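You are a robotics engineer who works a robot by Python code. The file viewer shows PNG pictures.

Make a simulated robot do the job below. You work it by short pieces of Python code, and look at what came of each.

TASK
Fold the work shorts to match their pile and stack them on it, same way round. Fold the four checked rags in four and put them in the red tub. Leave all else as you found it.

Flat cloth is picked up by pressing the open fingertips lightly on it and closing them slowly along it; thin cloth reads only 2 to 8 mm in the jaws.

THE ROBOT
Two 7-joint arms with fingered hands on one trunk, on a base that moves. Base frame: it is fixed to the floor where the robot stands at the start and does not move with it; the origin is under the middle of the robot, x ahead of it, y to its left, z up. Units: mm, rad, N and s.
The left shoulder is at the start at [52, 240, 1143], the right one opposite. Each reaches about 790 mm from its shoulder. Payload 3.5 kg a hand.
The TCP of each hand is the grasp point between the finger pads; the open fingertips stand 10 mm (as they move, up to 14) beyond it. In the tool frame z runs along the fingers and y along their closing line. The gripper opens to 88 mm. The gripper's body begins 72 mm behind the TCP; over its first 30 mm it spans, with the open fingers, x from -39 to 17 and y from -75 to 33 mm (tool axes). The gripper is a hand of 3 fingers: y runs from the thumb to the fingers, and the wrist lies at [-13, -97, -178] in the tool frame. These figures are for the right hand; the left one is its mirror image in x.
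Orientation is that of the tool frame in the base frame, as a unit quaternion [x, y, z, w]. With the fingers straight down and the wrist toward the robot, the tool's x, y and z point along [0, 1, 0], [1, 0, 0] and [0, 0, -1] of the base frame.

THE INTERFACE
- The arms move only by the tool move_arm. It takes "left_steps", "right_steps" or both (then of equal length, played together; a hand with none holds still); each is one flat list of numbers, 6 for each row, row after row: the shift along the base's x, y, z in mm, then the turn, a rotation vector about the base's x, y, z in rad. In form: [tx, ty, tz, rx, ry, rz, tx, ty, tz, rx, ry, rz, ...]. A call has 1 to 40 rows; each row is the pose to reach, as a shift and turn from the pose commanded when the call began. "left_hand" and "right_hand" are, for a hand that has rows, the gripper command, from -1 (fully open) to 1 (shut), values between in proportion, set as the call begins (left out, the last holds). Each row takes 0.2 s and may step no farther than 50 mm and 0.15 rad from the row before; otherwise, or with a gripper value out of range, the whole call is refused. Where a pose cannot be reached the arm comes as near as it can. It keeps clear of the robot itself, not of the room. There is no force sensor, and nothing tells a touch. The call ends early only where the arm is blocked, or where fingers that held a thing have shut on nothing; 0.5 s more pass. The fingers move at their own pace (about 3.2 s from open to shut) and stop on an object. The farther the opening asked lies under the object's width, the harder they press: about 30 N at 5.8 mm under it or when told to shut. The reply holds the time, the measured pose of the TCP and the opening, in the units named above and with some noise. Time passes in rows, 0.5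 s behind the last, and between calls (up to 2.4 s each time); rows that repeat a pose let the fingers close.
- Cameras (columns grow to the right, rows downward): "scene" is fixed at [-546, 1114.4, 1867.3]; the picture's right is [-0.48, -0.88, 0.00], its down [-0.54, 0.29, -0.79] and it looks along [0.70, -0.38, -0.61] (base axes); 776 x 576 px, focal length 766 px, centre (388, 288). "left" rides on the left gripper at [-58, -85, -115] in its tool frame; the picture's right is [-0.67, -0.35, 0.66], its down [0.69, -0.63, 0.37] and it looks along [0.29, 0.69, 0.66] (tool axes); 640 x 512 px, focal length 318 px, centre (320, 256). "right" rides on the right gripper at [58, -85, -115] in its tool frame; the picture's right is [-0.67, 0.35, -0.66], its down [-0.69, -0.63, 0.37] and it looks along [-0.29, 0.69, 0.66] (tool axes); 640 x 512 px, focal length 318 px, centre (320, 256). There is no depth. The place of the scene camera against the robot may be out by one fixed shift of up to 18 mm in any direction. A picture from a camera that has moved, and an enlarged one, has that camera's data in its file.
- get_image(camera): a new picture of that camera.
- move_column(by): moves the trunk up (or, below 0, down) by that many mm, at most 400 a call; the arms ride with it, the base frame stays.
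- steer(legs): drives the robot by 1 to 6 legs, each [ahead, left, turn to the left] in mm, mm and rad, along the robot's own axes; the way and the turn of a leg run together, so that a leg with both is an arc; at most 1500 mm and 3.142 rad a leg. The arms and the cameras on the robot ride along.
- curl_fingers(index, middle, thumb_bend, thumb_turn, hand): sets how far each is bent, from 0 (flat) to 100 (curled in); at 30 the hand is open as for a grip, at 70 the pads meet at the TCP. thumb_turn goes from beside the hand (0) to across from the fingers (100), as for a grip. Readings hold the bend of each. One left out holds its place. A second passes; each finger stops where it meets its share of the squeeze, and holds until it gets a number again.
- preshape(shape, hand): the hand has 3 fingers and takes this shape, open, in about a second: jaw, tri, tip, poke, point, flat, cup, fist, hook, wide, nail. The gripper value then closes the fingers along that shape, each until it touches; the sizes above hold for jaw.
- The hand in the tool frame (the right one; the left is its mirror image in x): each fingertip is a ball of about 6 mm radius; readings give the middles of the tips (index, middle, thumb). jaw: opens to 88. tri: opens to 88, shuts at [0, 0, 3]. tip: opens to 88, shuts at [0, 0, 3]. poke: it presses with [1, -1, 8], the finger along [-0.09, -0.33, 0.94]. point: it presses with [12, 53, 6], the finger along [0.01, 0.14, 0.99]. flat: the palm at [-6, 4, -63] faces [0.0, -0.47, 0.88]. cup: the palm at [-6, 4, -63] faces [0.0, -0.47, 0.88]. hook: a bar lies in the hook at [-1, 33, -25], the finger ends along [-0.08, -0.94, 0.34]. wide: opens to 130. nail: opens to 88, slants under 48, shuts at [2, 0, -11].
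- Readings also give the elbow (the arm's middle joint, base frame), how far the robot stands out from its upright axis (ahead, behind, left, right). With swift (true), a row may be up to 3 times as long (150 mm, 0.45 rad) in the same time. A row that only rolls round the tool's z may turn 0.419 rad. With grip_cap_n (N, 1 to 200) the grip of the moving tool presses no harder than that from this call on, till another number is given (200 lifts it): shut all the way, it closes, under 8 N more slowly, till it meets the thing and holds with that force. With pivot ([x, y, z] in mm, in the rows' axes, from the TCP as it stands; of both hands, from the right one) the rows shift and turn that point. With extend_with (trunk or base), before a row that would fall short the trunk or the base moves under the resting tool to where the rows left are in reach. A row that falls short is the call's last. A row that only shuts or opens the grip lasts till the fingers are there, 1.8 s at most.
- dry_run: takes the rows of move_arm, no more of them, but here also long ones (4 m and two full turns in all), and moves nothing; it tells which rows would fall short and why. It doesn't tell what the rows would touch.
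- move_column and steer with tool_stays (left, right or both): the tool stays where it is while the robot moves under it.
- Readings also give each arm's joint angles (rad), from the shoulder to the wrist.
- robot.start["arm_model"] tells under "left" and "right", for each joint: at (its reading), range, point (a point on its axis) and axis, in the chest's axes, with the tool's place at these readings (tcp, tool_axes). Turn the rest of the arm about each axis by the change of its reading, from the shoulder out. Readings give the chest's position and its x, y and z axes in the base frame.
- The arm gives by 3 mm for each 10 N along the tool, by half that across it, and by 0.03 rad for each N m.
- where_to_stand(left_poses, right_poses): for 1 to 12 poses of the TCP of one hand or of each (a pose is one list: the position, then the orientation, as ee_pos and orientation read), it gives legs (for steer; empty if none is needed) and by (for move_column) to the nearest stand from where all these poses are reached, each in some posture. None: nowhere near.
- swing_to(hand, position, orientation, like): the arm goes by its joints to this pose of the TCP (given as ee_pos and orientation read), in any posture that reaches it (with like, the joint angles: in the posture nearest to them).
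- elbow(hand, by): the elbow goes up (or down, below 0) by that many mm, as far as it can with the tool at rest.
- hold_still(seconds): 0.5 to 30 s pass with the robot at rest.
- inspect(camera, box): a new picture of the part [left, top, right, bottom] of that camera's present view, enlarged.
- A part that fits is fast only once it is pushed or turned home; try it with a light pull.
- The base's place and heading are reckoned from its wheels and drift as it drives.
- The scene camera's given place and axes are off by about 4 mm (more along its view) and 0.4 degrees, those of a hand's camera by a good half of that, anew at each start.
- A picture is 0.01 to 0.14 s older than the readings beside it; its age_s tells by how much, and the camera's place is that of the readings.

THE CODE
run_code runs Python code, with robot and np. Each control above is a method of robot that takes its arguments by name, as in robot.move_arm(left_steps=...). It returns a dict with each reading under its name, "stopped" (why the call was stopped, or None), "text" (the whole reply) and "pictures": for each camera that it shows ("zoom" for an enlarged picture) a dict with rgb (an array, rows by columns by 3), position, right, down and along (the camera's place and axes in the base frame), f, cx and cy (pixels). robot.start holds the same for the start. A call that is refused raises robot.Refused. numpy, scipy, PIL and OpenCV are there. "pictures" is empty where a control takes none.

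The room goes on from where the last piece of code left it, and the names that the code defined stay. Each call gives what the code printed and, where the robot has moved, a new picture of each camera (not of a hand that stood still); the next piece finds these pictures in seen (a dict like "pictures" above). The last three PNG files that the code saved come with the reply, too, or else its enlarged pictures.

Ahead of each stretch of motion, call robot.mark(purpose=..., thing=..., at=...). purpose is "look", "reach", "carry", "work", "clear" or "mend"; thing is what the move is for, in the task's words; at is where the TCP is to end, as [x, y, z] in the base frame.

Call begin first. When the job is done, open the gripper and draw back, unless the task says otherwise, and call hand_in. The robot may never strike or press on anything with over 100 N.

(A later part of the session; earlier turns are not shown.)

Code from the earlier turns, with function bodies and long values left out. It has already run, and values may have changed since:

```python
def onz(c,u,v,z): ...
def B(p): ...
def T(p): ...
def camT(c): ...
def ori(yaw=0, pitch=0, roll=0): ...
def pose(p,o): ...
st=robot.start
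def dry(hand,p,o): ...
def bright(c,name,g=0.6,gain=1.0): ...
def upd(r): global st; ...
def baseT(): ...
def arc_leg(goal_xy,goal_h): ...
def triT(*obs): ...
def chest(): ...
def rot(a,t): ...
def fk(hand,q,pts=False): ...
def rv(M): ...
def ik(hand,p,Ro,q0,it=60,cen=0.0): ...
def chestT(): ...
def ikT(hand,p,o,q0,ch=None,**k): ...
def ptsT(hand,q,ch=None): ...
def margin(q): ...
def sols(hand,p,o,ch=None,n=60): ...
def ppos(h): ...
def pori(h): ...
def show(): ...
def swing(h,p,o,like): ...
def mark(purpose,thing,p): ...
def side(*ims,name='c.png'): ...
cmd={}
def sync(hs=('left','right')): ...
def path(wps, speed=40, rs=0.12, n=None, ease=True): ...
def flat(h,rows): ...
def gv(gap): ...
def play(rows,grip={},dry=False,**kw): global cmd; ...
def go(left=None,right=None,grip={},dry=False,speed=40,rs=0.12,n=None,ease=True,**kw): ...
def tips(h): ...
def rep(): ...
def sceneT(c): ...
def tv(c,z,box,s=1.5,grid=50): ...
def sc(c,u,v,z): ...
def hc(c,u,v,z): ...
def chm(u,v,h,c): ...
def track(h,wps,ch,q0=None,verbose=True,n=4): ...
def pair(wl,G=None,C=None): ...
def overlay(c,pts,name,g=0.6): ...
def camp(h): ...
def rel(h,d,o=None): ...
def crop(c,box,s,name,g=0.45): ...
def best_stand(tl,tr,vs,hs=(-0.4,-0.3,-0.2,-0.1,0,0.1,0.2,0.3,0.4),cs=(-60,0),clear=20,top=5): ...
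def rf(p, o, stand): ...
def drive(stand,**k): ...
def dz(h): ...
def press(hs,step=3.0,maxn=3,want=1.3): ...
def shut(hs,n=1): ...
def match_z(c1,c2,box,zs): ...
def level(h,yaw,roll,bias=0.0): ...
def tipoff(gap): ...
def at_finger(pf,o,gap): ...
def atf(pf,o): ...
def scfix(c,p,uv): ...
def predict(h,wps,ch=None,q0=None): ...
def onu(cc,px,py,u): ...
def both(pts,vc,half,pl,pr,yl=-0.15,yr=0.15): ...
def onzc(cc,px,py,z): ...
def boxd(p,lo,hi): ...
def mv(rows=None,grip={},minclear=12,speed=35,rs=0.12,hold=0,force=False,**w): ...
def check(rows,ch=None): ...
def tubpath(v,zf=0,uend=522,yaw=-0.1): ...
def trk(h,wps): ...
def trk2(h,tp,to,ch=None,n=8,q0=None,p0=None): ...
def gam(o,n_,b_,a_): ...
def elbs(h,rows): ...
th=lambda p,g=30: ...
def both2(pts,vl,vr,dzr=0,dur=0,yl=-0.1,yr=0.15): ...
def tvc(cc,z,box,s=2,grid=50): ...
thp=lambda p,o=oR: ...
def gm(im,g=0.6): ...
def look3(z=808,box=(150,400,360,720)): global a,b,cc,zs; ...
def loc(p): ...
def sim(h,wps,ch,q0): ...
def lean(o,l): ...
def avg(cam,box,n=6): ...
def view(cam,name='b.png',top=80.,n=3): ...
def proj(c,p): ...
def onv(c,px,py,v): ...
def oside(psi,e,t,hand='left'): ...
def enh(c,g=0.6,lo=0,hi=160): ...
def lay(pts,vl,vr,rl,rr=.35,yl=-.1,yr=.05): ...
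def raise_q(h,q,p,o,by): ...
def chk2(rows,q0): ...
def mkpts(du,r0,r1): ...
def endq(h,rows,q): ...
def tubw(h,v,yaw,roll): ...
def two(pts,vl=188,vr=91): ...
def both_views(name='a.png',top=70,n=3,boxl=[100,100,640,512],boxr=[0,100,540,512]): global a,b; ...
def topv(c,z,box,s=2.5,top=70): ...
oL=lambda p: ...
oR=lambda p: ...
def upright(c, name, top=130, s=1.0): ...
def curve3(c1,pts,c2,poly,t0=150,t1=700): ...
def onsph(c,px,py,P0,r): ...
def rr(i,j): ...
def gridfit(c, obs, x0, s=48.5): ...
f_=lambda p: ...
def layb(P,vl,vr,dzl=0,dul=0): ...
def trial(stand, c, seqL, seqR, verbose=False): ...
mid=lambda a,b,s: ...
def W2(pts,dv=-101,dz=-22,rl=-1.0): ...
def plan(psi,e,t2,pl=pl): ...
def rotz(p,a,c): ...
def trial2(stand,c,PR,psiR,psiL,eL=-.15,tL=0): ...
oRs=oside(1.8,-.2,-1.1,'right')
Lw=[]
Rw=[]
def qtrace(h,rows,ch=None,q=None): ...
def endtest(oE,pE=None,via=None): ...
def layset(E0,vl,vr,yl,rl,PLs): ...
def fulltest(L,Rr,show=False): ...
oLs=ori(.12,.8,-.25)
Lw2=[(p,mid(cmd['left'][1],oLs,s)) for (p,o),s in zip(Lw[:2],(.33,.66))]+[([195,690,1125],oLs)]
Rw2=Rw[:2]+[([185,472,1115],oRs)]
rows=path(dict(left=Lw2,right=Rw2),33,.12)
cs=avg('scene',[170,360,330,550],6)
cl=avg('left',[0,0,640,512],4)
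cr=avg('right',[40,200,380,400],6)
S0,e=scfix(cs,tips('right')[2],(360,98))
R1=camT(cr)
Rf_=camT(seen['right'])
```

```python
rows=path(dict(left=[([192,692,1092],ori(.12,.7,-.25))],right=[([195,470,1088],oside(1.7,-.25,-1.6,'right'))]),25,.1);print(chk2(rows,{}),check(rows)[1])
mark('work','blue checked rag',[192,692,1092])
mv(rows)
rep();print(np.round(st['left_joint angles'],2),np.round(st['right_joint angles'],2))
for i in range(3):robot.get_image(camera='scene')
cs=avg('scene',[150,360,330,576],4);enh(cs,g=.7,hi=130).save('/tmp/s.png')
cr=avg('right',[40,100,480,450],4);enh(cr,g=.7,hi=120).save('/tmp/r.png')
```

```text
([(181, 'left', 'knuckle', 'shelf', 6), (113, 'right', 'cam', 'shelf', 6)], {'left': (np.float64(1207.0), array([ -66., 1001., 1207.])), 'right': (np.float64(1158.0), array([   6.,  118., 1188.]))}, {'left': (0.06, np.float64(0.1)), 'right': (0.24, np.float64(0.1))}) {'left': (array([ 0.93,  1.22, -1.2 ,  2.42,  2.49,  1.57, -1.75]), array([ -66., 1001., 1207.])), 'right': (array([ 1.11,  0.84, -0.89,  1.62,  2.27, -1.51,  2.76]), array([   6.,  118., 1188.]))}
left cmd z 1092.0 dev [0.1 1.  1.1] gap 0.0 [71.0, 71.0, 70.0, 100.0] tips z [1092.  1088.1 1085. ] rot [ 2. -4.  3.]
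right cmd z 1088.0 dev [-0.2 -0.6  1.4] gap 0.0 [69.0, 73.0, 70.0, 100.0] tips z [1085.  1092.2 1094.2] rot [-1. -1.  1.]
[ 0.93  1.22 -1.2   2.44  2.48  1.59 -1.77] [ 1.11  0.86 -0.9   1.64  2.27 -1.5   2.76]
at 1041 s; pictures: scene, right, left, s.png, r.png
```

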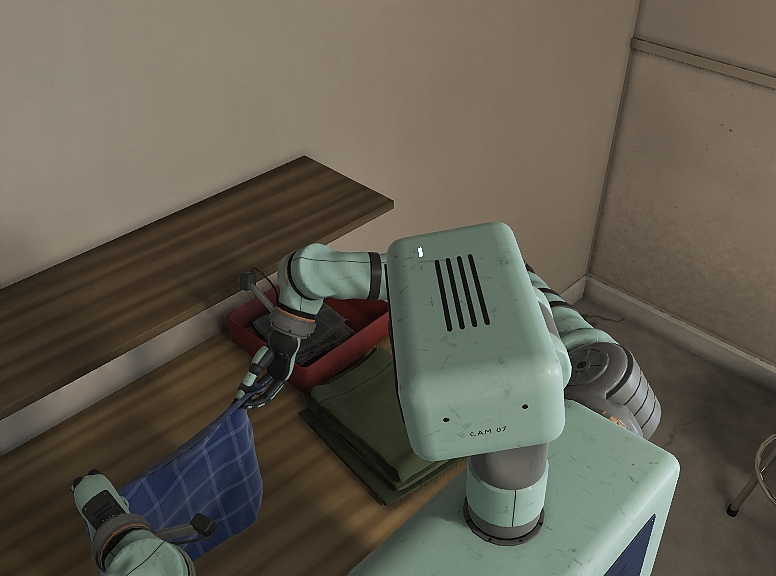

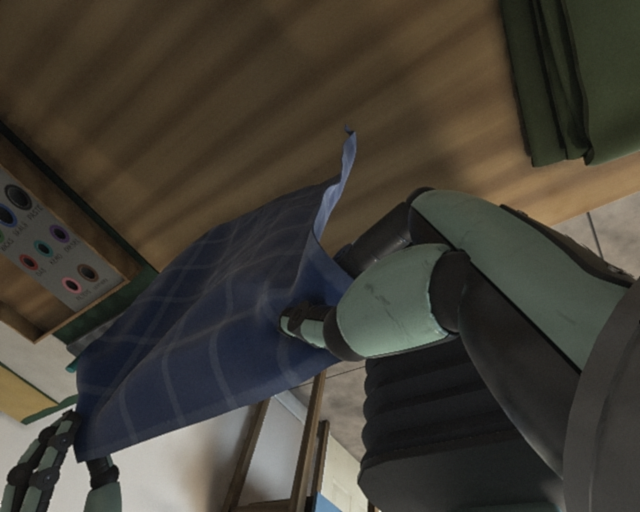

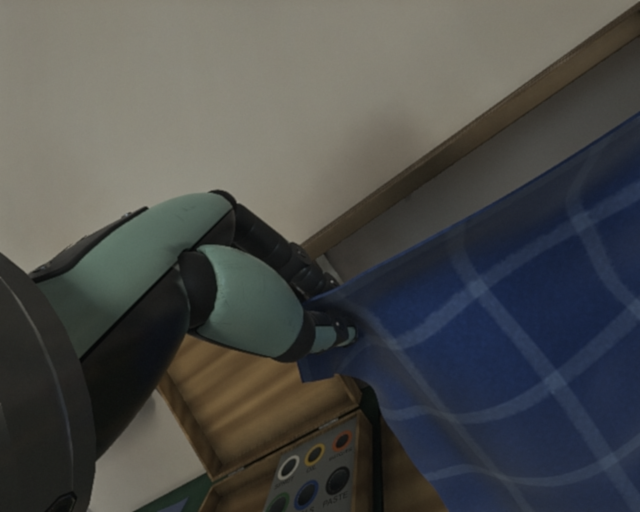

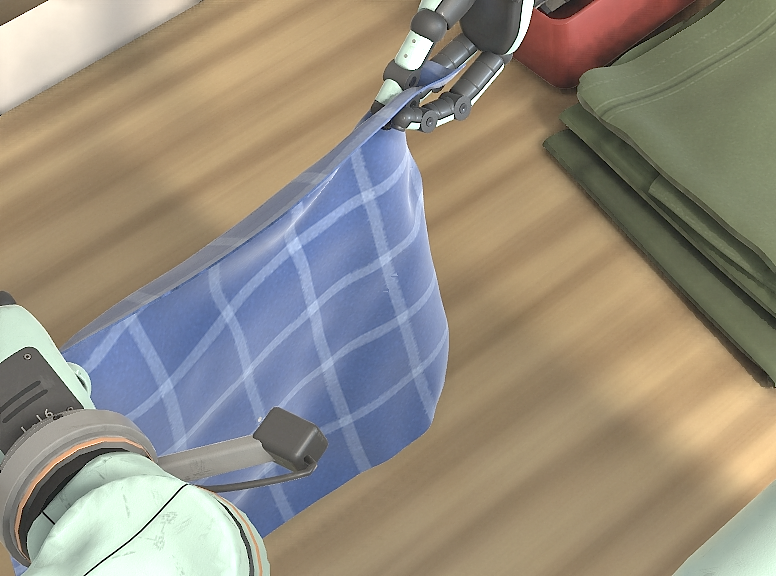

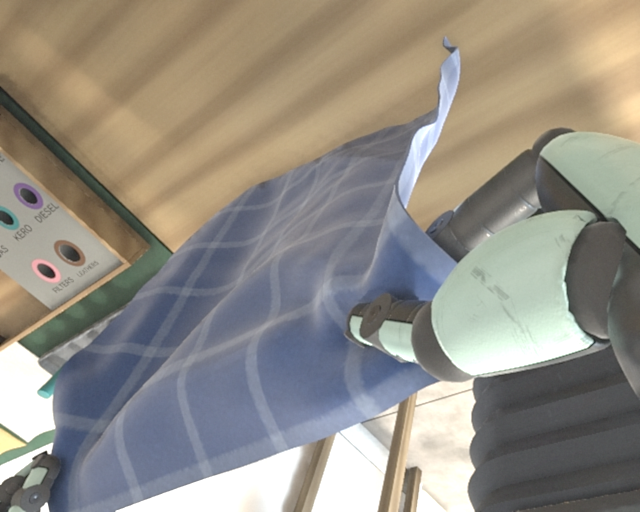

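```python
S0,e=scfix(cs,tips('right')[2],(378,108));print(e);R1=camT(cr);print(R1['position'])
P0=ppos('right')
for r_ in(250,258,265):print('B',r_,onsph(R1,445,38,P0,r_)[1])
for z in(820,835,850):
    print(z,[onz(R1,*px,z).round().tolist() for px in[(445,38),(437,110),(400,127),(350,143),(250,190),(165,262)]])
    print('  scene',[onz(S0,*px,z).round().tolist() for px in[(430,430),(362,469),(290,517)]])
```

```text
[  3.2  -12.5    8.92]
[ 266.31  388.45 1199.2 ]
B 250 [231. 450. 843.]
B 258 [230. 452. 834.]
B 265 [229. 453. 827.]
820 [[229.0, 454.0, 820.0], [185.0, 491.0, 820.0], [190.0, 527.0, 820.0], [203.0, 574.0, 820.0], [219.0, 694.0, 820.0], [208.0, 856.0, 820.0]]
  scene [[196.0, 476.0, 820.0], [202.0, 521.0, 820.0], [205.0, 570.0, 820.0]]
835 [[230.0, 452.0, 835.0], [188.0, 487.0, 835.0], [193.0, 521.0, 835.0], [205.0, 567.0, 835.0], [221.0, 682.0, 835.0], [210.0, 838.0, 835.0]]
  scene [[186.0, 481.0, 835.0], [193.0, 526.0, 835.0], [196.0, 574.0, 835.0]]
850 [[232.0, 449.0, 850.0], [191.0, 483.0, 850.0], [196.0, 516.0, 850.0], [208.0, 559.0, 850.0], [223.0, 670.0, 850.0], [212.0, 819.0, 850.0]]
  scene [[176.0, 486.0, 850.0], [183.0, 531.0, 850.0], [186.0, 578.0, 850.0]]
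at 1041 s; pictures: none, as the robot has not moved
```

```python
Fw=[(8,1062,.7,1.7,-.25,-1.62,0),(35,1038,.68,1.68,-.25,-1.7,8),(95,982,.62,1.6,-.27,-1.8,10),(165,913,.58,1.52,-.3,-1.8,4),(200,884,.58,1.48,-.32,-1.75,0)]
W=dict(left=[([194+du,692+dv,z+2],ori(.12,p,-.3)) for du,z,p,ps,e_,t,dv in Fw],right=[([190+du-.04*du,470+dv,z],oside(ps,e_,t,'right')) for du,z,p,ps,e_,t,dv in Fw])
rows=path(W,32,.12);print(len(rows['left']),chk2(rows,{}),check(rows)[1])
r=robot.dry_run(**{h+'_steps':flat(h,rows[h][:40]) for h in rows});print(r['text'][:300])
```

```text
11 ([(87, 'left', 'knuckle', 'shelf', 6), (-3, 'right', 'cam', 'shelf', 5)], {'left': (np.float64(1098.0), array([  -5.,  870., 1098.])), 'right': (np.float64(1136.0), array([  37.,  262., 1136.]))}, {'left': (0.13, np.float64(0.1)), 'right': (0.27, np.float64(89.9))}) {'left': (array([ 0.89,  0.61, -1.2 ,  1.07,  2.48,  0.57, -1.16]), array([  -5.,  870., 1098.])), 'right': (array([ 1.16,  0.33, -1.18,  0.5 ,  2.39, -1.38,  2.27]), array([  37.,  262., 1136.]))}
right hand would fall short: row 8, 9, 10, 11 (row 8: the arm is stretched; short by 16.0 mm and 0.017 rad; the last pose is in reach with the trunk moved by -200.0 mm; with extend_with the robot looks for a place from which the rows are in reach)
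left fingertips at the last pose, as now bent (base
at 1041 s; pictures: scene
```

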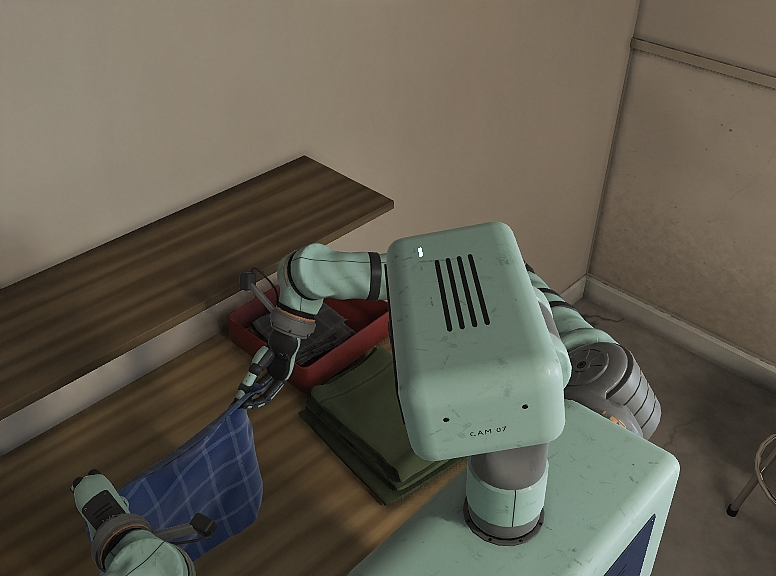

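```python
def fw(Fw):return dict(left=[([194+du,692+dv,z+2],ori(.12,p,-.3)) for du,z,p,ps,e_,t,dv in Fw],right=[([190+du-.06*du,470+dv,z],oside(ps,e_,t,'right')) for du,z,p,ps,e_,t,dv in Fw])
for Fw in ([(8,1062,.7,1.65,-.25,-1.6,0),(35,1038,.68,1.55,-.25,-1.55,8),(95,982,.62,1.4,-.27,-1.45,10),(165,913,.58,1.28,-.3,-1.35,4),(198,884,.58,1.22,-.32,-1.3,0)],
           [(8,1062,.7,1.65,-.25,-1.6,0),(35,1038,.68,1.55,-.25,-1.55,8),(95,982,.62,1.45,-.27,-1.4,10),(165,913,.58,1.35,-.28,-1.25,4),(198,884,.58,1.3,-.28,-1.2,0)]):
    rows=path(fw(Fw),32,.12);print(len(rows['left']),chk2(rows,{}),check(rows)[1])
    r=robot.dry_run(**{h+'_steps':flat(h,rows[h][:40]) for h in rows});print(r['text'][:200])
```

```text
11 ([(86, 'left', 'knuckle', 'shelf', 6), (24, 'right', 'cam', 'shelf', 7)], {'left': (np.float64(1098.0), array([  -6.,  871., 1098.])), 'right': (np.float64(1113.0), array([  30.,  281., 1121.]))}, {'left': (0.13, np.float64(0.1)), 'right': (0.24, np.float64(0.1))}) {'left': (array([ 0.89,  0.62, -1.2 ,  1.08,  2.48,  0.58, -1.16]), array([  -6.,  871., 1098.])), 'right': (array([ 1.1 ,  0.24, -0.85,  0.47,  1.71, -0.93,  2.09]), array([  30.,  281., 1121.]))}
every row is in reach
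left fingertips at the last pose, as now bent (base frame): [[345.0, 1161.0, 887.0], [341.0, 1175.0, 881.0], [337.0, 1164.0, 881.0]]
right fingertips at the last pose, as now ben
11 ([(86, 'left', 'knuckle', 'shelf', 6), (25, 'right', 'cam', 'shelf', 7)], {'left': (np.float64(1098.0), array([  -6.,  871., 1098.])), 'right': (np.float64(1107.0), array([  29.,  286., 1119.]))}, {'left': (0.13, np.float64(0.1)), 'right': (0.24, np.float64(0.1))}) {'left': (array([ 0.89,  0.62, -1.2 ,  1.08,  2.48,  0.58, -1.16]), array([  -6.,  871., 1098.])), 'right': (array([ 1.09,  0.21, -0.76,  0.4 ,  1.76, -0.9 ,  1.81]), array([  29.,  286., 1119.]))}
every row is in reach
left fingertips at the last pose, as now bent (base frame): [[345.0, 1161.0, 887.0], [341.0, 1175.0, 881.0], [337.0, 1164.0, 881.0]]
right fingertips at the last pose, as now ben
at 1041 s; pictures: scene
```

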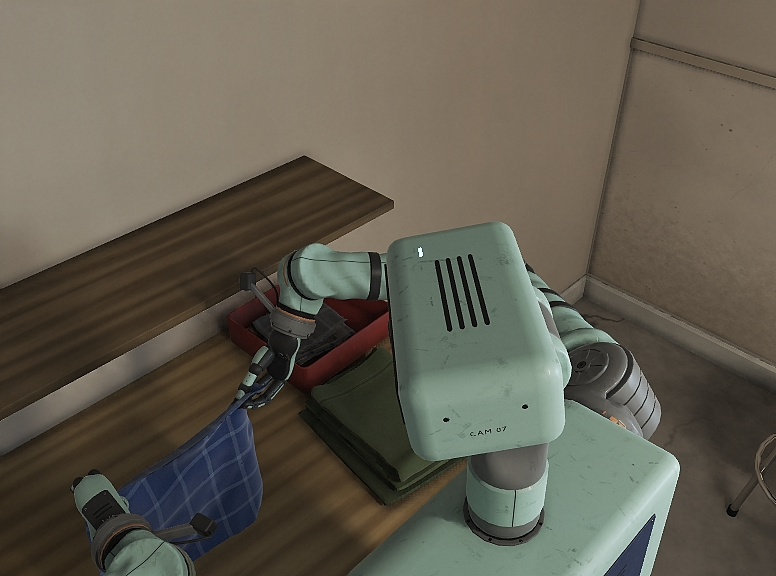

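```python
Fw=[(8,1062,.7,1.62,-.25,-1.58,0),(35,1038,.68,1.52,-.25,-1.52,8),(95,982,.62,1.35,-.26,-1.42,10),(165,913,.58,1.24,-.28,-1.33,4),(198,884,.58,1.2,-.3,-1.3,0)]
rows=path(fw(Fw),30,.12)
mark('work','blue checked rag',[392,692,886])
mv(rows)
rep();print(np.round(st['left_joint angles'],2),np.round(st['right_joint angles'],2))
cs=avg('scene',[60,400,320,576],4);enh(cs,g=.7,hi=130).save('/tmp/s.png')
cr=avg('right',[0,0,640,512],3);enh(cr,g=.7,hi=120).save('/tmp/r.png')
cl=avg('left',[0,0,640,512],3);enh(cl,g=.7,hi=120).save('/tmp/l.png')
```

```text
left cmd z 886.0 dev [-0.5  0.6  0.8] gap 0.0 [71.0, 71.0, 70.0, 100.0] tips z [885.6 880.9 879. ] rot [ 4. -4. -1.]
right cmd z 884.0 dev [0.5 0.  1. ] gap 0.0 [69.0, 73.0, 70.0, 100.0] tips z [881.3 884.5 888.9] rot [-4. -3.  2.]
[ 0.9   0.64 -1.22  1.12  2.48  0.61 -1.16] [ 1.05  0.28 -0.84  0.59  1.65 -0.91  2.18]
at 1044 s; pictures: scene, right, left, s.png, r.png, l.png
```

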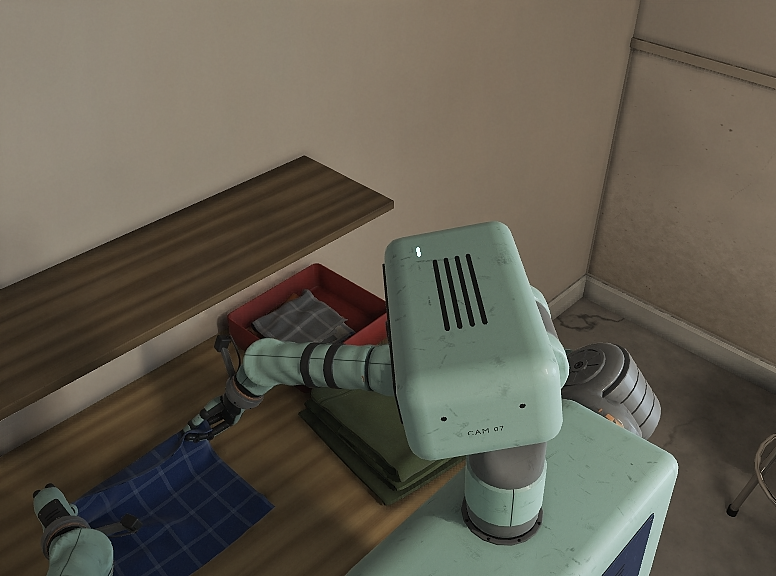

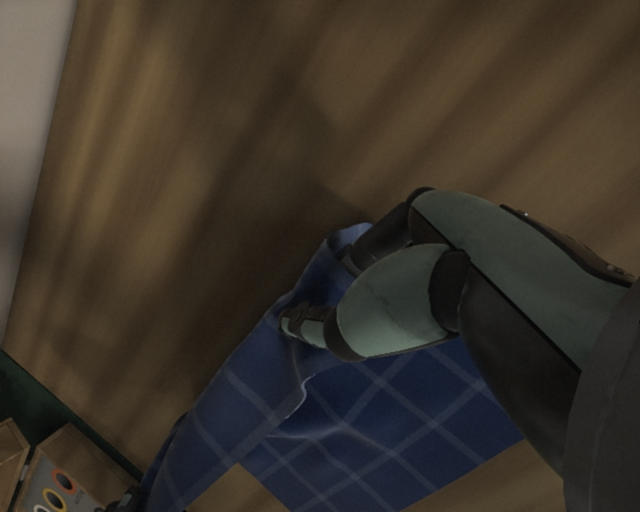

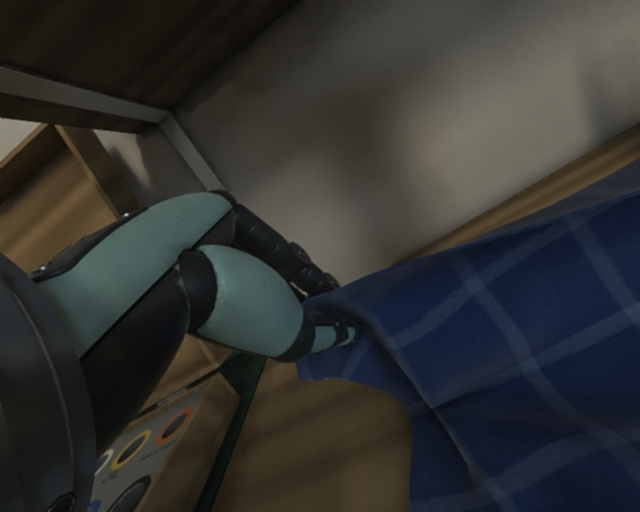

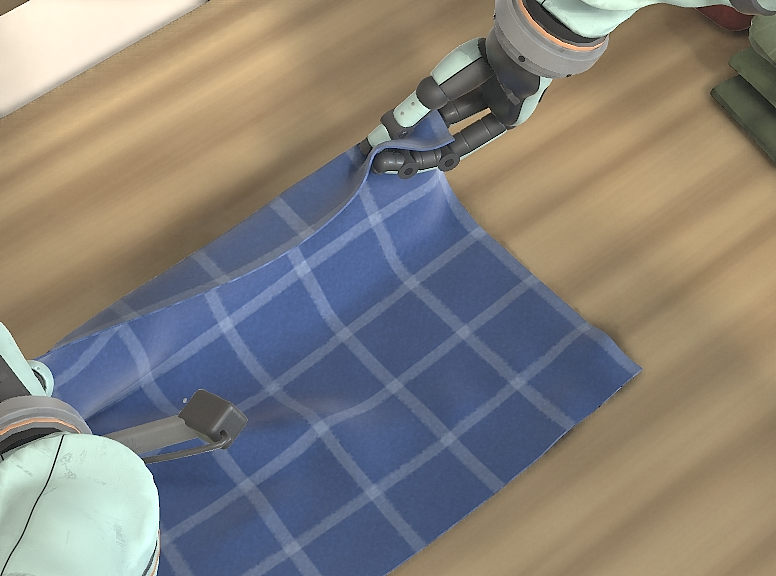

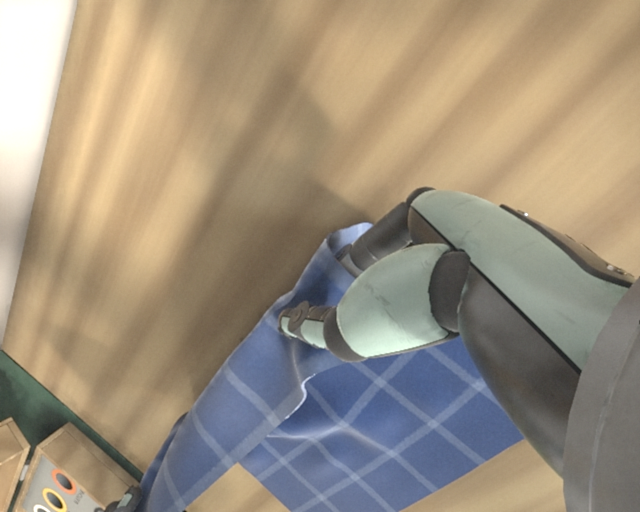

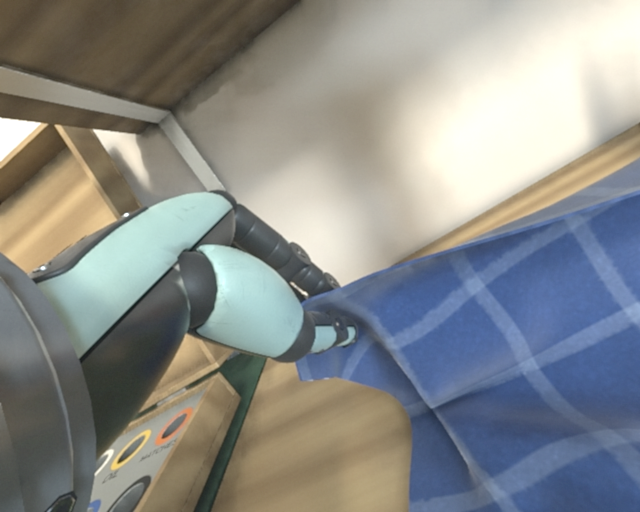

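```python
S0,e=scfix(cs,tips('right')[2],(366,147));print(e);R1=camT(cr);L1=camT(cl)
S2=sceneT(cs);S2['position']=S2['position']+np.array([5,-9,9.])
for S in(S0,S2):print([onz(S,*px,804).round().tolist() for px in[(640,371),(572,428),(502,489),(424,548),(540,283),(482,232)]])
print([onz(R1,*px,804).round().tolist() for px in[(522,440),(462,474),(410,503),(240,464),(265,490),(287,510)]])
print([onz(L1,*px,804).round().tolist() for px in[(411,470),(410,508)]])
```

```text
[  0.22 -20.84   8.09]
[[203.0, 423.0, 804.0], [200.0, 473.0, 804.0], [195.0, 522.0, 804.0], [195.0, 572.0, 804.0], [292.0, 426.0, 804.0], [347.0, 428.0, 804.0]]
[[208.0, 435.0, 804.0], [205.0, 484.0, 804.0], [200.0, 534.0, 804.0], [200.0, 583.0, 804.0], [298.0, 438.0, 804.0], [353.0, 440.0, 804.0]]
[[202.0, 497.0, 804.0], [205.0, 553.0, 804.0], [208.0, 612.0, 804.0], [337.0, 718.0, 804.0], [301.0, 724.0, 804.0], [271.0, 726.0, 804.0]]
[[375.0, 701.0, 804.0], [359.0, 706.0, 804.0]]
at 1044 s; pictures: none, as the robot has not moved
```

```python
Bk=[(372,882,1.25,-.33,-1.32,.58),(335,874,1.35,-.38,-1.38,.58),(292,859,1.48,-.44,-1.45,.6),(258,845,1.56,-.48,-1.48,.62),(238,836,1.6,-.5,-1.5,.62)]
W=dict(left=[([u+6-(i)*.8,694+i*1.2,z-2],ori(.1-.015*i,p,-.28)) for i,(u,z,ps,e_,t,p) in enumerate(Bk)],right=[([u-8+2*i,471+i,z],oside(ps,e_,t,'right')) for i,(u,z,ps,e_,t,p) in enumerate(Bk)])
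rows=path(W,25,.1);print(len(rows['left']),chk2(rows,{}),check(rows)[1])
mark('work','blue checked rag',[241,699,834])
mv(rows,minclear=8)
rep();print(np.round(st['left_joint angles'],2),np.round(st['right_joint angles'],2))
cs=avg('scene',[60,400,320,576],4);enh(cs,g=.7,hi=130).save('/tmp/s.png')
cr=avg('right',[0,0,640,512],3);enh(cr,g=.7,hi=120).save('/tmp/r.png')
cl=avg('left',[0,0,640,512],3);enh(cl,g=.7,hi=120).save('/tmp/l.png')
```

```text
8 ([(54, 'left', 'palm', 'table', 7), (15, 'right', 'knuckle', 'table', 7)], {'left': (np.float64(1065.0), array([ -92.,  943., 1065.])), 'right': (np.float64(1083.0), array([  -4.,  204., 1083.]))}, {'left': (0.4, np.float64(0.1)), 'right': (0.55, np.float64(0.1))}) {'left': (array([ 0.56,  0.81, -1.23,  1.58,  2.08,  0.88, -1.15]), array([ -92.,  943., 1065.])), 'right': (array([ 0.89,  0.45, -1.  ,  1.09,  1.67, -1.26,  2.42]), array([  -4.,  204., 1083.]))}
[(54, 'left', 'palm', 'table', 7), (15, 'right', 'knuckle', 'table', 7)] every row is in reach
left  {'left': (array([ 0.56,  0.81, -1.23,  1.58,  2.08,  0.88, -1.15]), array([ -92.,  943., 1065.])), 'right': (array([ 0.89,  0.45, -1.  ,  1.09,  1.67, -1.26,  2.42]), array([  -4.,  204., 1083.]))}
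left cmd z 834.0 dev [-0.4  1.   1.5] gap 0.0 [71.0, 71.0, 70.0, 100.0] tips z [834.3 830.  827.6] rot [ 6. -1.  0.]
right cmd z 836.0 dev [0.3 0.8 1.4] gap 0.0 [69.0, 73.0, 70.0, 100.0] tips z [832.5 838.3 840.5] rot [-1. -1.  4.]
[ 0.56  0.82 -1.23  1.6   2.09  0.89 -1.17] [ 0.89  0.46 -0.98  1.1   1.67 -1.27  2.43]
at 1047 s; pictures: scene, right, left, s.png, r.png, l.png
```

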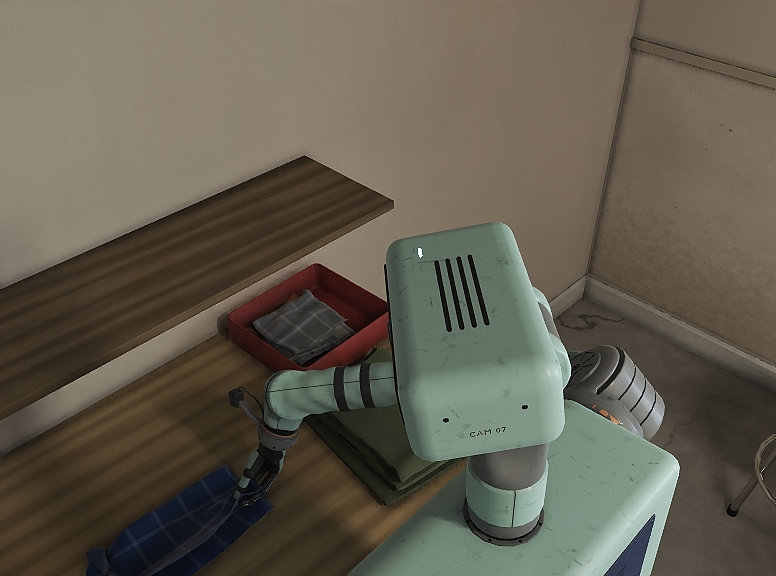

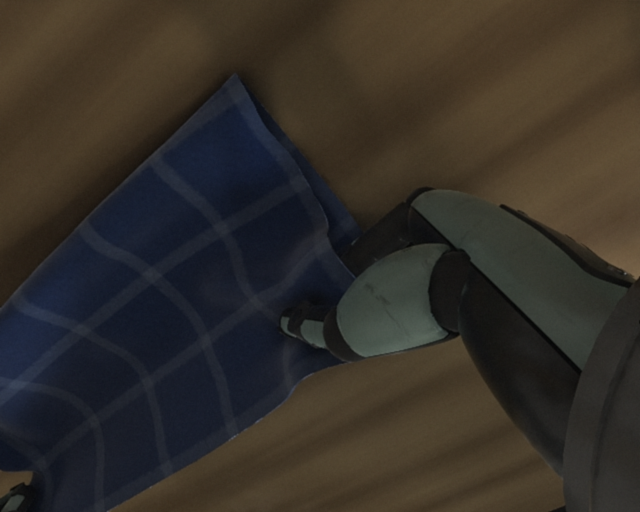

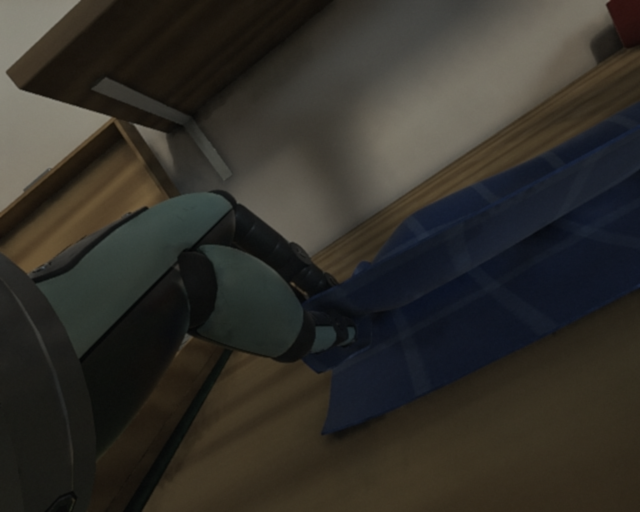

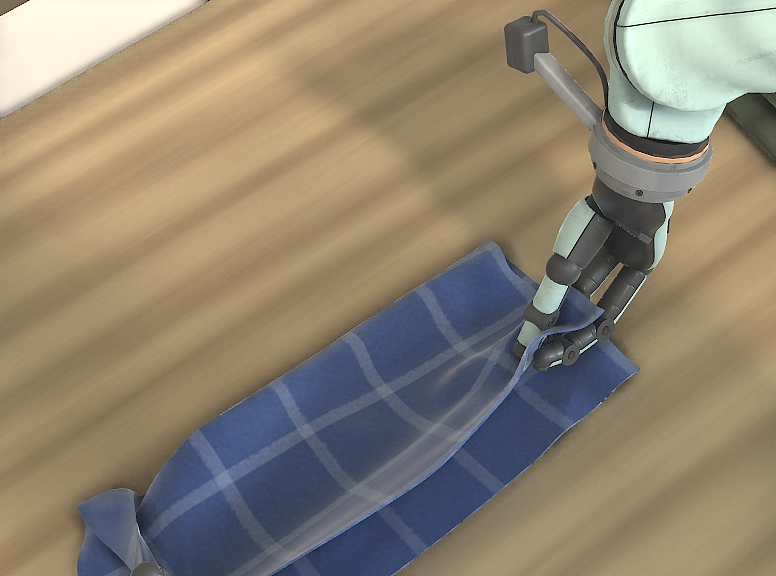

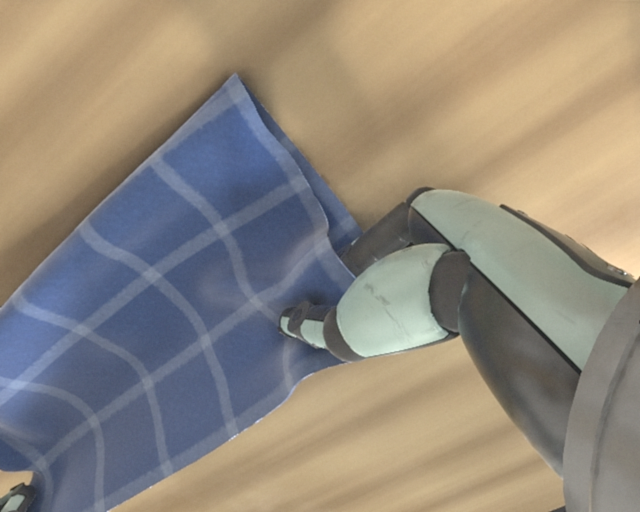

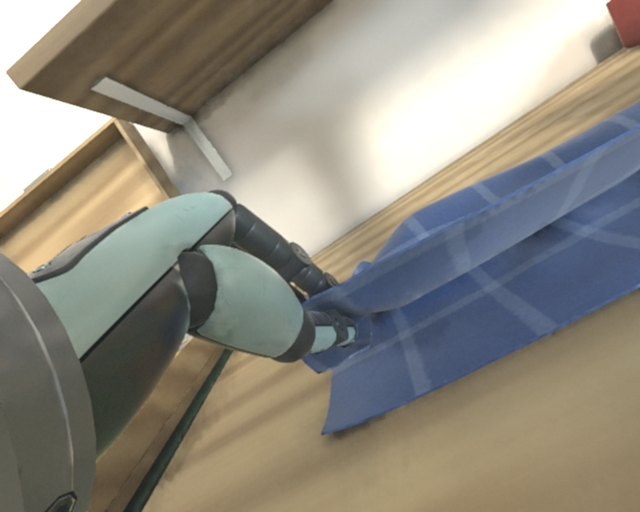

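```python
S2=sceneT(cs);S2['position']=S2['position']+np.array([5,-9,9.]);R1=camT(cr);L1=camT(cl)
print('B',onz(S2,638,370,804).round(),'A',[onz(S2,603,313,z).round() for z in(840,850)])
print('fold R',onz(S2,493,242,820).round(),onz(R1,234,74,820).round(),'fold mid',onz(S2,280,380,822).round(),onz(S2,197,432,825).round(),'left',onz(S2,78,507,815).round(),onz(S2,132,490,830).round())
print('C',onz(L1,322,433,804).round(),onz(L1,422,396,804).round(),onz(L1,553,333,804).round())
print('D',onsph(L1,319,373,ppos('left'),37))
cs3=avg('scene',[70,520,170,576],6);enh(cs3,g=.6,hi=110).save('/tmp/s.png')
cl3=avg('left',[280,190,480,450],6);enh(cl3,g=.6,hi=90).save('/tmp/l.png')
cr3=avg('right',[0,340,160,512],6);enh(cr3,g=.6,hi=90).save('/tmp/r.png')
```

```text
B [210. 435. 804.] A [array([230., 440., 840.]), array([223., 444., 850.])]
fold R [330. 446. 820.] [340. 436. 820.] fold mid [331. 586. 822.] [331. 636. 825.] left [341. 702. 815.] [319. 679. 830.]
C [214. 728. 804.] [204. 682. 804.] [199. 633. 804.]
D (array([205., 709., 833.]), array([248., 726., 810.]))
at 1047 s; pictures: s.png, l.png, r.png
```

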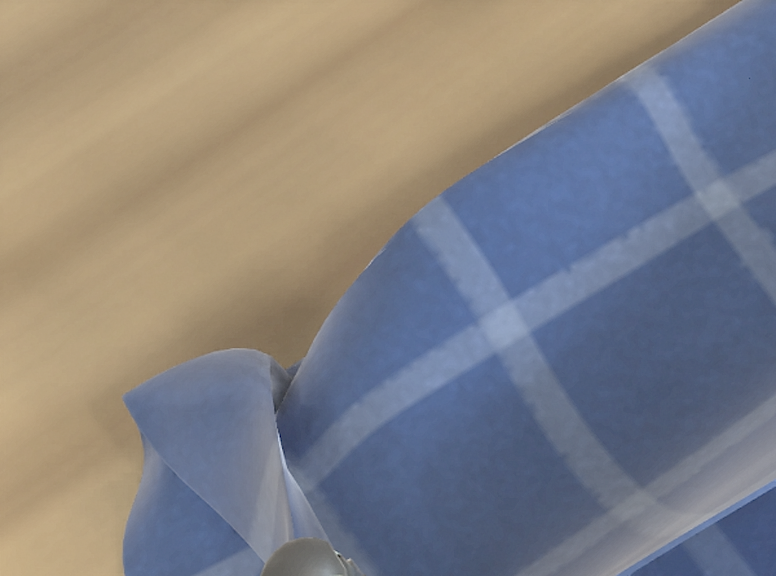

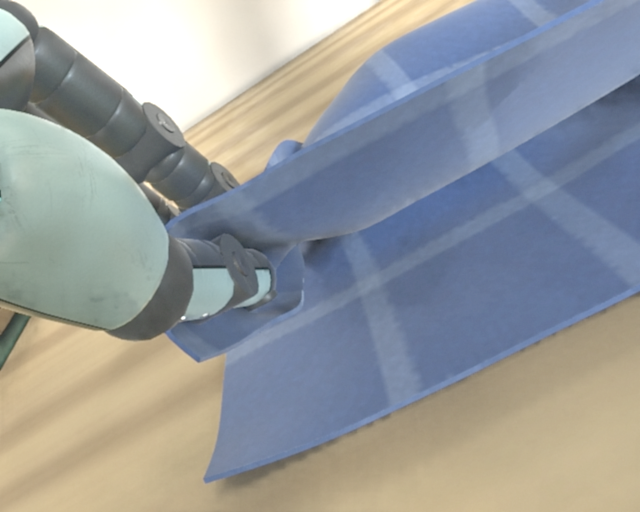

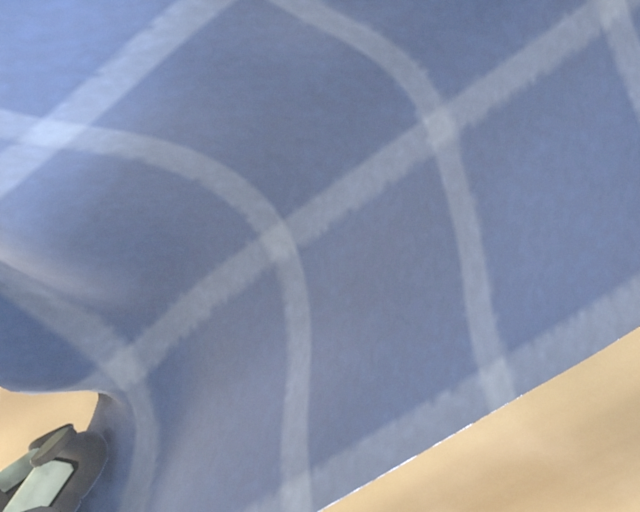

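```python
mark('work','blue checked rag',[236,703,838])
mv(left=[([236,703,838],ori(.02,.78,-.2))],right=[([227,475,836],cmd['right'][1])],speed=12,rs=.08,minclear=8)
cs3=avg('scene',[60,440,300,576],3);enh(cs3,g=.6,hi=110).save('/tmp/s0.png')
W=dict(left=[([222,722,850],ori(.02,.75,-.2)),([205,735,900],ori(0,.6,-.3))],right=[([225,432,850],cmd['right'][1]),([235,385,895],oside(1.6,-.45,-1.2,'right'))])
rows=path(W,25,.1);print(chk2(rows,{}))
mark('clear','blue checked rag',[205,735,900])
mv(rows,grip={'left':gv(30),'right':gv(22)},hold=5,minclear=8,grip_cap_n=200)
rep()
cs=avg('scene',[60,400,320,576],4);enh(cs,g=.7,hi=130).save('/tmp/s.png')
cl=avg('left',[0,0,640,512],3);enh(cl,g=.7,hi=120).save('/tmp/l.png')
```

```text
[(35, 'left', 'wrist', 'table', 3), (15, 'right', 'knuckle', 'table', 3)] every row is in reach
left  {'left': (array([ 0.5 ,  0.77, -1.21,  1.54,  1.81,  1.01, -1.15]), array([-107.,  934., 1047.])), 'right': (array([ 0.87,  0.47, -0.99,  1.15,  1.65, -1.26,  2.46]), array([ -11.,  197., 1079.]))}
([(38, 'left', 'wrist', 'table', 0), (6, 'right', 'knuckle', 'pile', 3)], {'left': (np.float64(1051.0), array([-117., 1001., 1124.])), 'right': (np.float64(1080.0), array([ -49.,  111., 1094.]))}, {'left': (0.6, np.float64(0.1)), 'right': (0.55, np.float64(0.0))})
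[(35, 'left', 'wrist', 'table', 4), (6, 'right', 'knuckle', 'pile', 8)] every row is in reach
left  {'left': (array([ 0.55,  1.1 , -1.21,  1.91,  2.2 ,  0.86, -1.18]), array([-117., 1001., 1124.])), 'right': (array([ 0.74,  0.76, -0.84,  1.43,  1.66, -1.18,  2.15]), array([ -49.,  111., 1094.]))}
NOT MOVED
left cmd z 838.0 dev [-0.3  0.7  1.1] gap 0.0 [71.0, 71.0, 70.0, 100.0] tips z [838.1 834.7 830.9] rot [-1. -1. -2.]
right cmd z 836.0 dev [0.2 0.9 0.9] gap 0.0 [69.0, 73.0, 70.0, 100.0] tips z [832.  837.8 839.9] rot [-2. -0.  4.]
at 1048 s; pictures: scene, right, left, s0.png, s.png, l.png
```

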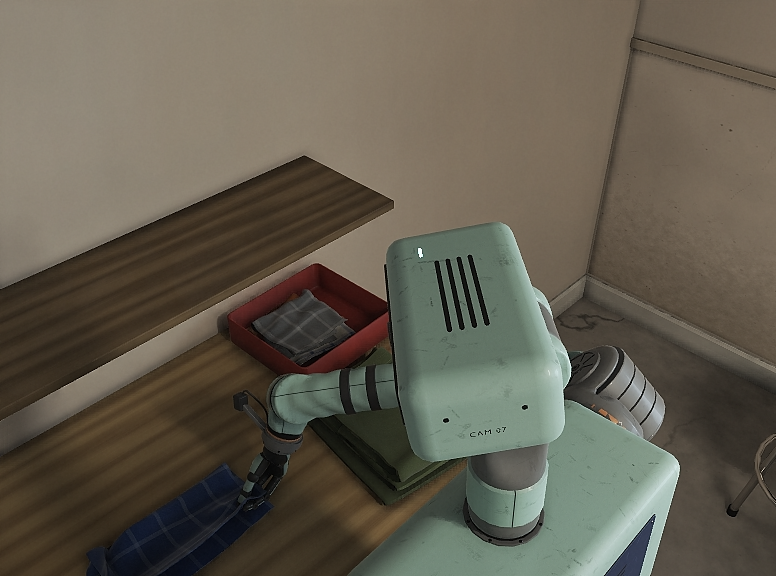

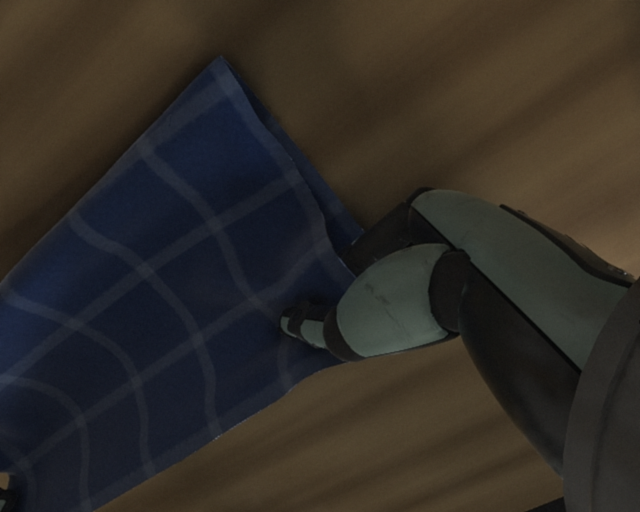

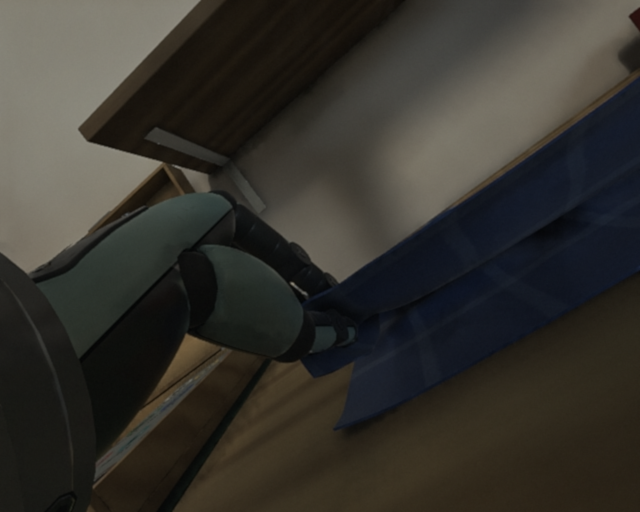

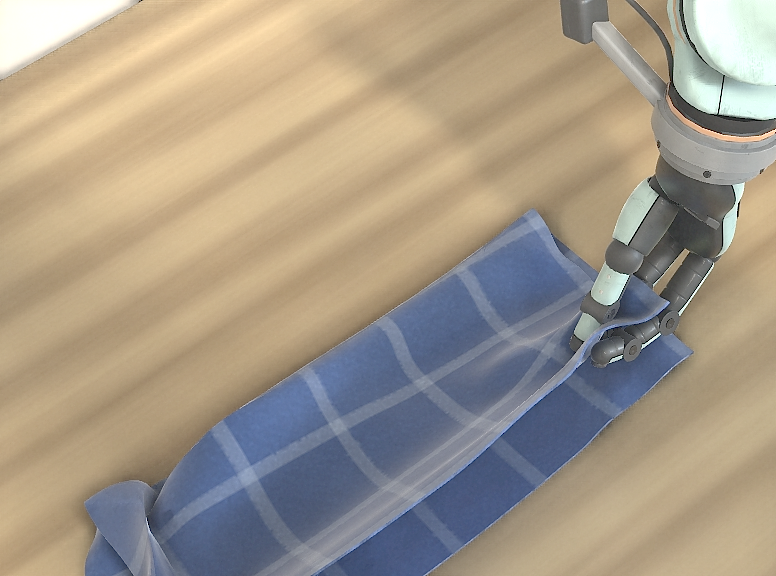

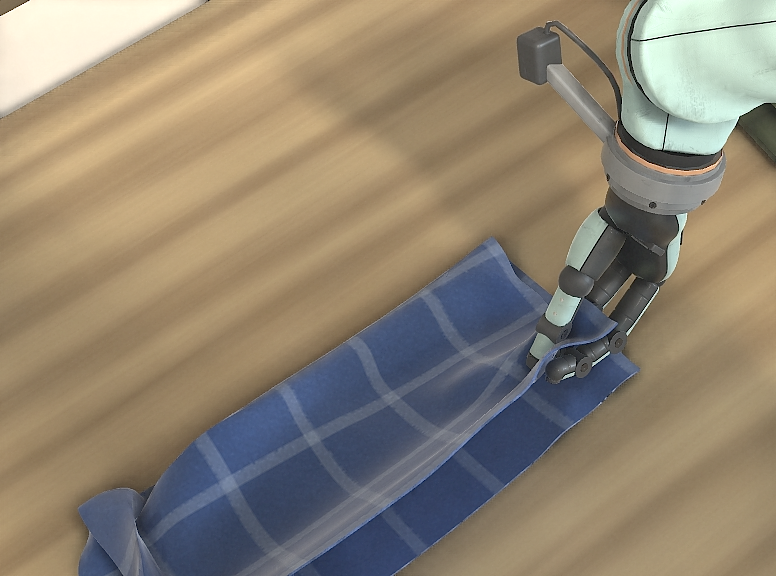

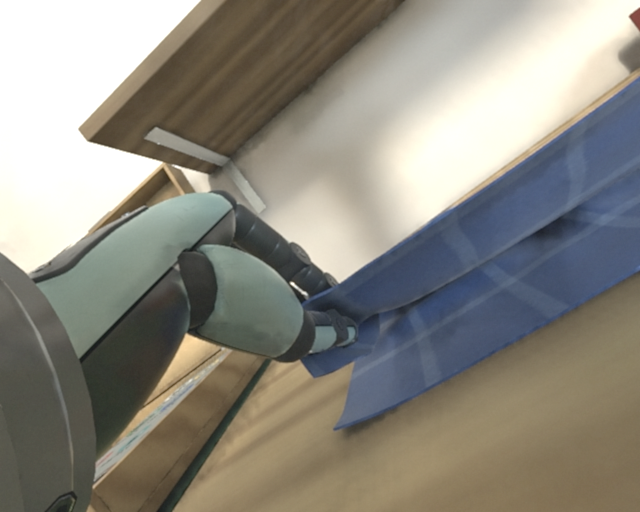

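```python
W=dict(left=[([216,724,846],ori(.02,.75,-.2)),([200,738,905],ori(0,.6,-.3))],right=[([225,430,852],cmd['right'][1]),([230,402,910],oside(1.6,-.5,-1.2,'right'))])
rows=path(W,25,.1);print(chk2(rows,{}))
mark('clear','blue checked rag',[200,738,905])
mv(rows,grip={'left':gv(30),'right':gv(22)},hold=5,minclear=8,grip_cap_n=200)
rep()
cs=avg('scene',[60,400,320,576],4);enh(cs,g=.7,hi=130).save('/tmp/s.png')
cl=avg('left',[0,0,640,512],3);enh(cl,g=.7,hi=120).save('/tmp/l.png')
cr=avg('right',[0,0,640,512],3);enh(cr,g=.7,hi=120).save('/tmp/r.png')
```

```text
([(37, 'left', 'wrist', 'table', 0), (15, 'right', 'back', 'pile', 1)], {'left': (np.float64(1050.0), array([-120., 1005., 1129.])), 'right': (np.float64(1080.0), array([ -40.,  113., 1104.]))}, {'left': (0.57, np.float64(0.1)), 'right': (0.55, np.float64(0.0))})
[(35, 'left', 'wrist', 'table', 4), (15, 'right', 'knuckle', 'table', 4)] every row is in reach
left  {'left': (array([ 0.54,  1.12, -1.21,  1.94,  2.2 ,  0.87, -1.19]), array([-120., 1005., 1129.])), 'right': (array([ 0.79,  0.77, -0.88,  1.51,  1.61, -1.22,  2.3 ]), array([ -40.,  113., 1104.]))}
left cmd z 905.0 dev [-0.6  0.6  0.8] gap 31.2 [57.0, 56.0, 55.0, 100.0] tips z [916.5 913.3 892.2] rot [ 4. -1.  2.]
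right cmd z 910.0 dev [ 0.  -0.1  1.6] gap 22.5 [60.0, 60.0, 60.0, 100.0] tips z [897.8 893.6 925.7] rot [-4. -3.  5.]
at 1052 s; pictures: scene, right, left, s.png, l.png, r.png
```

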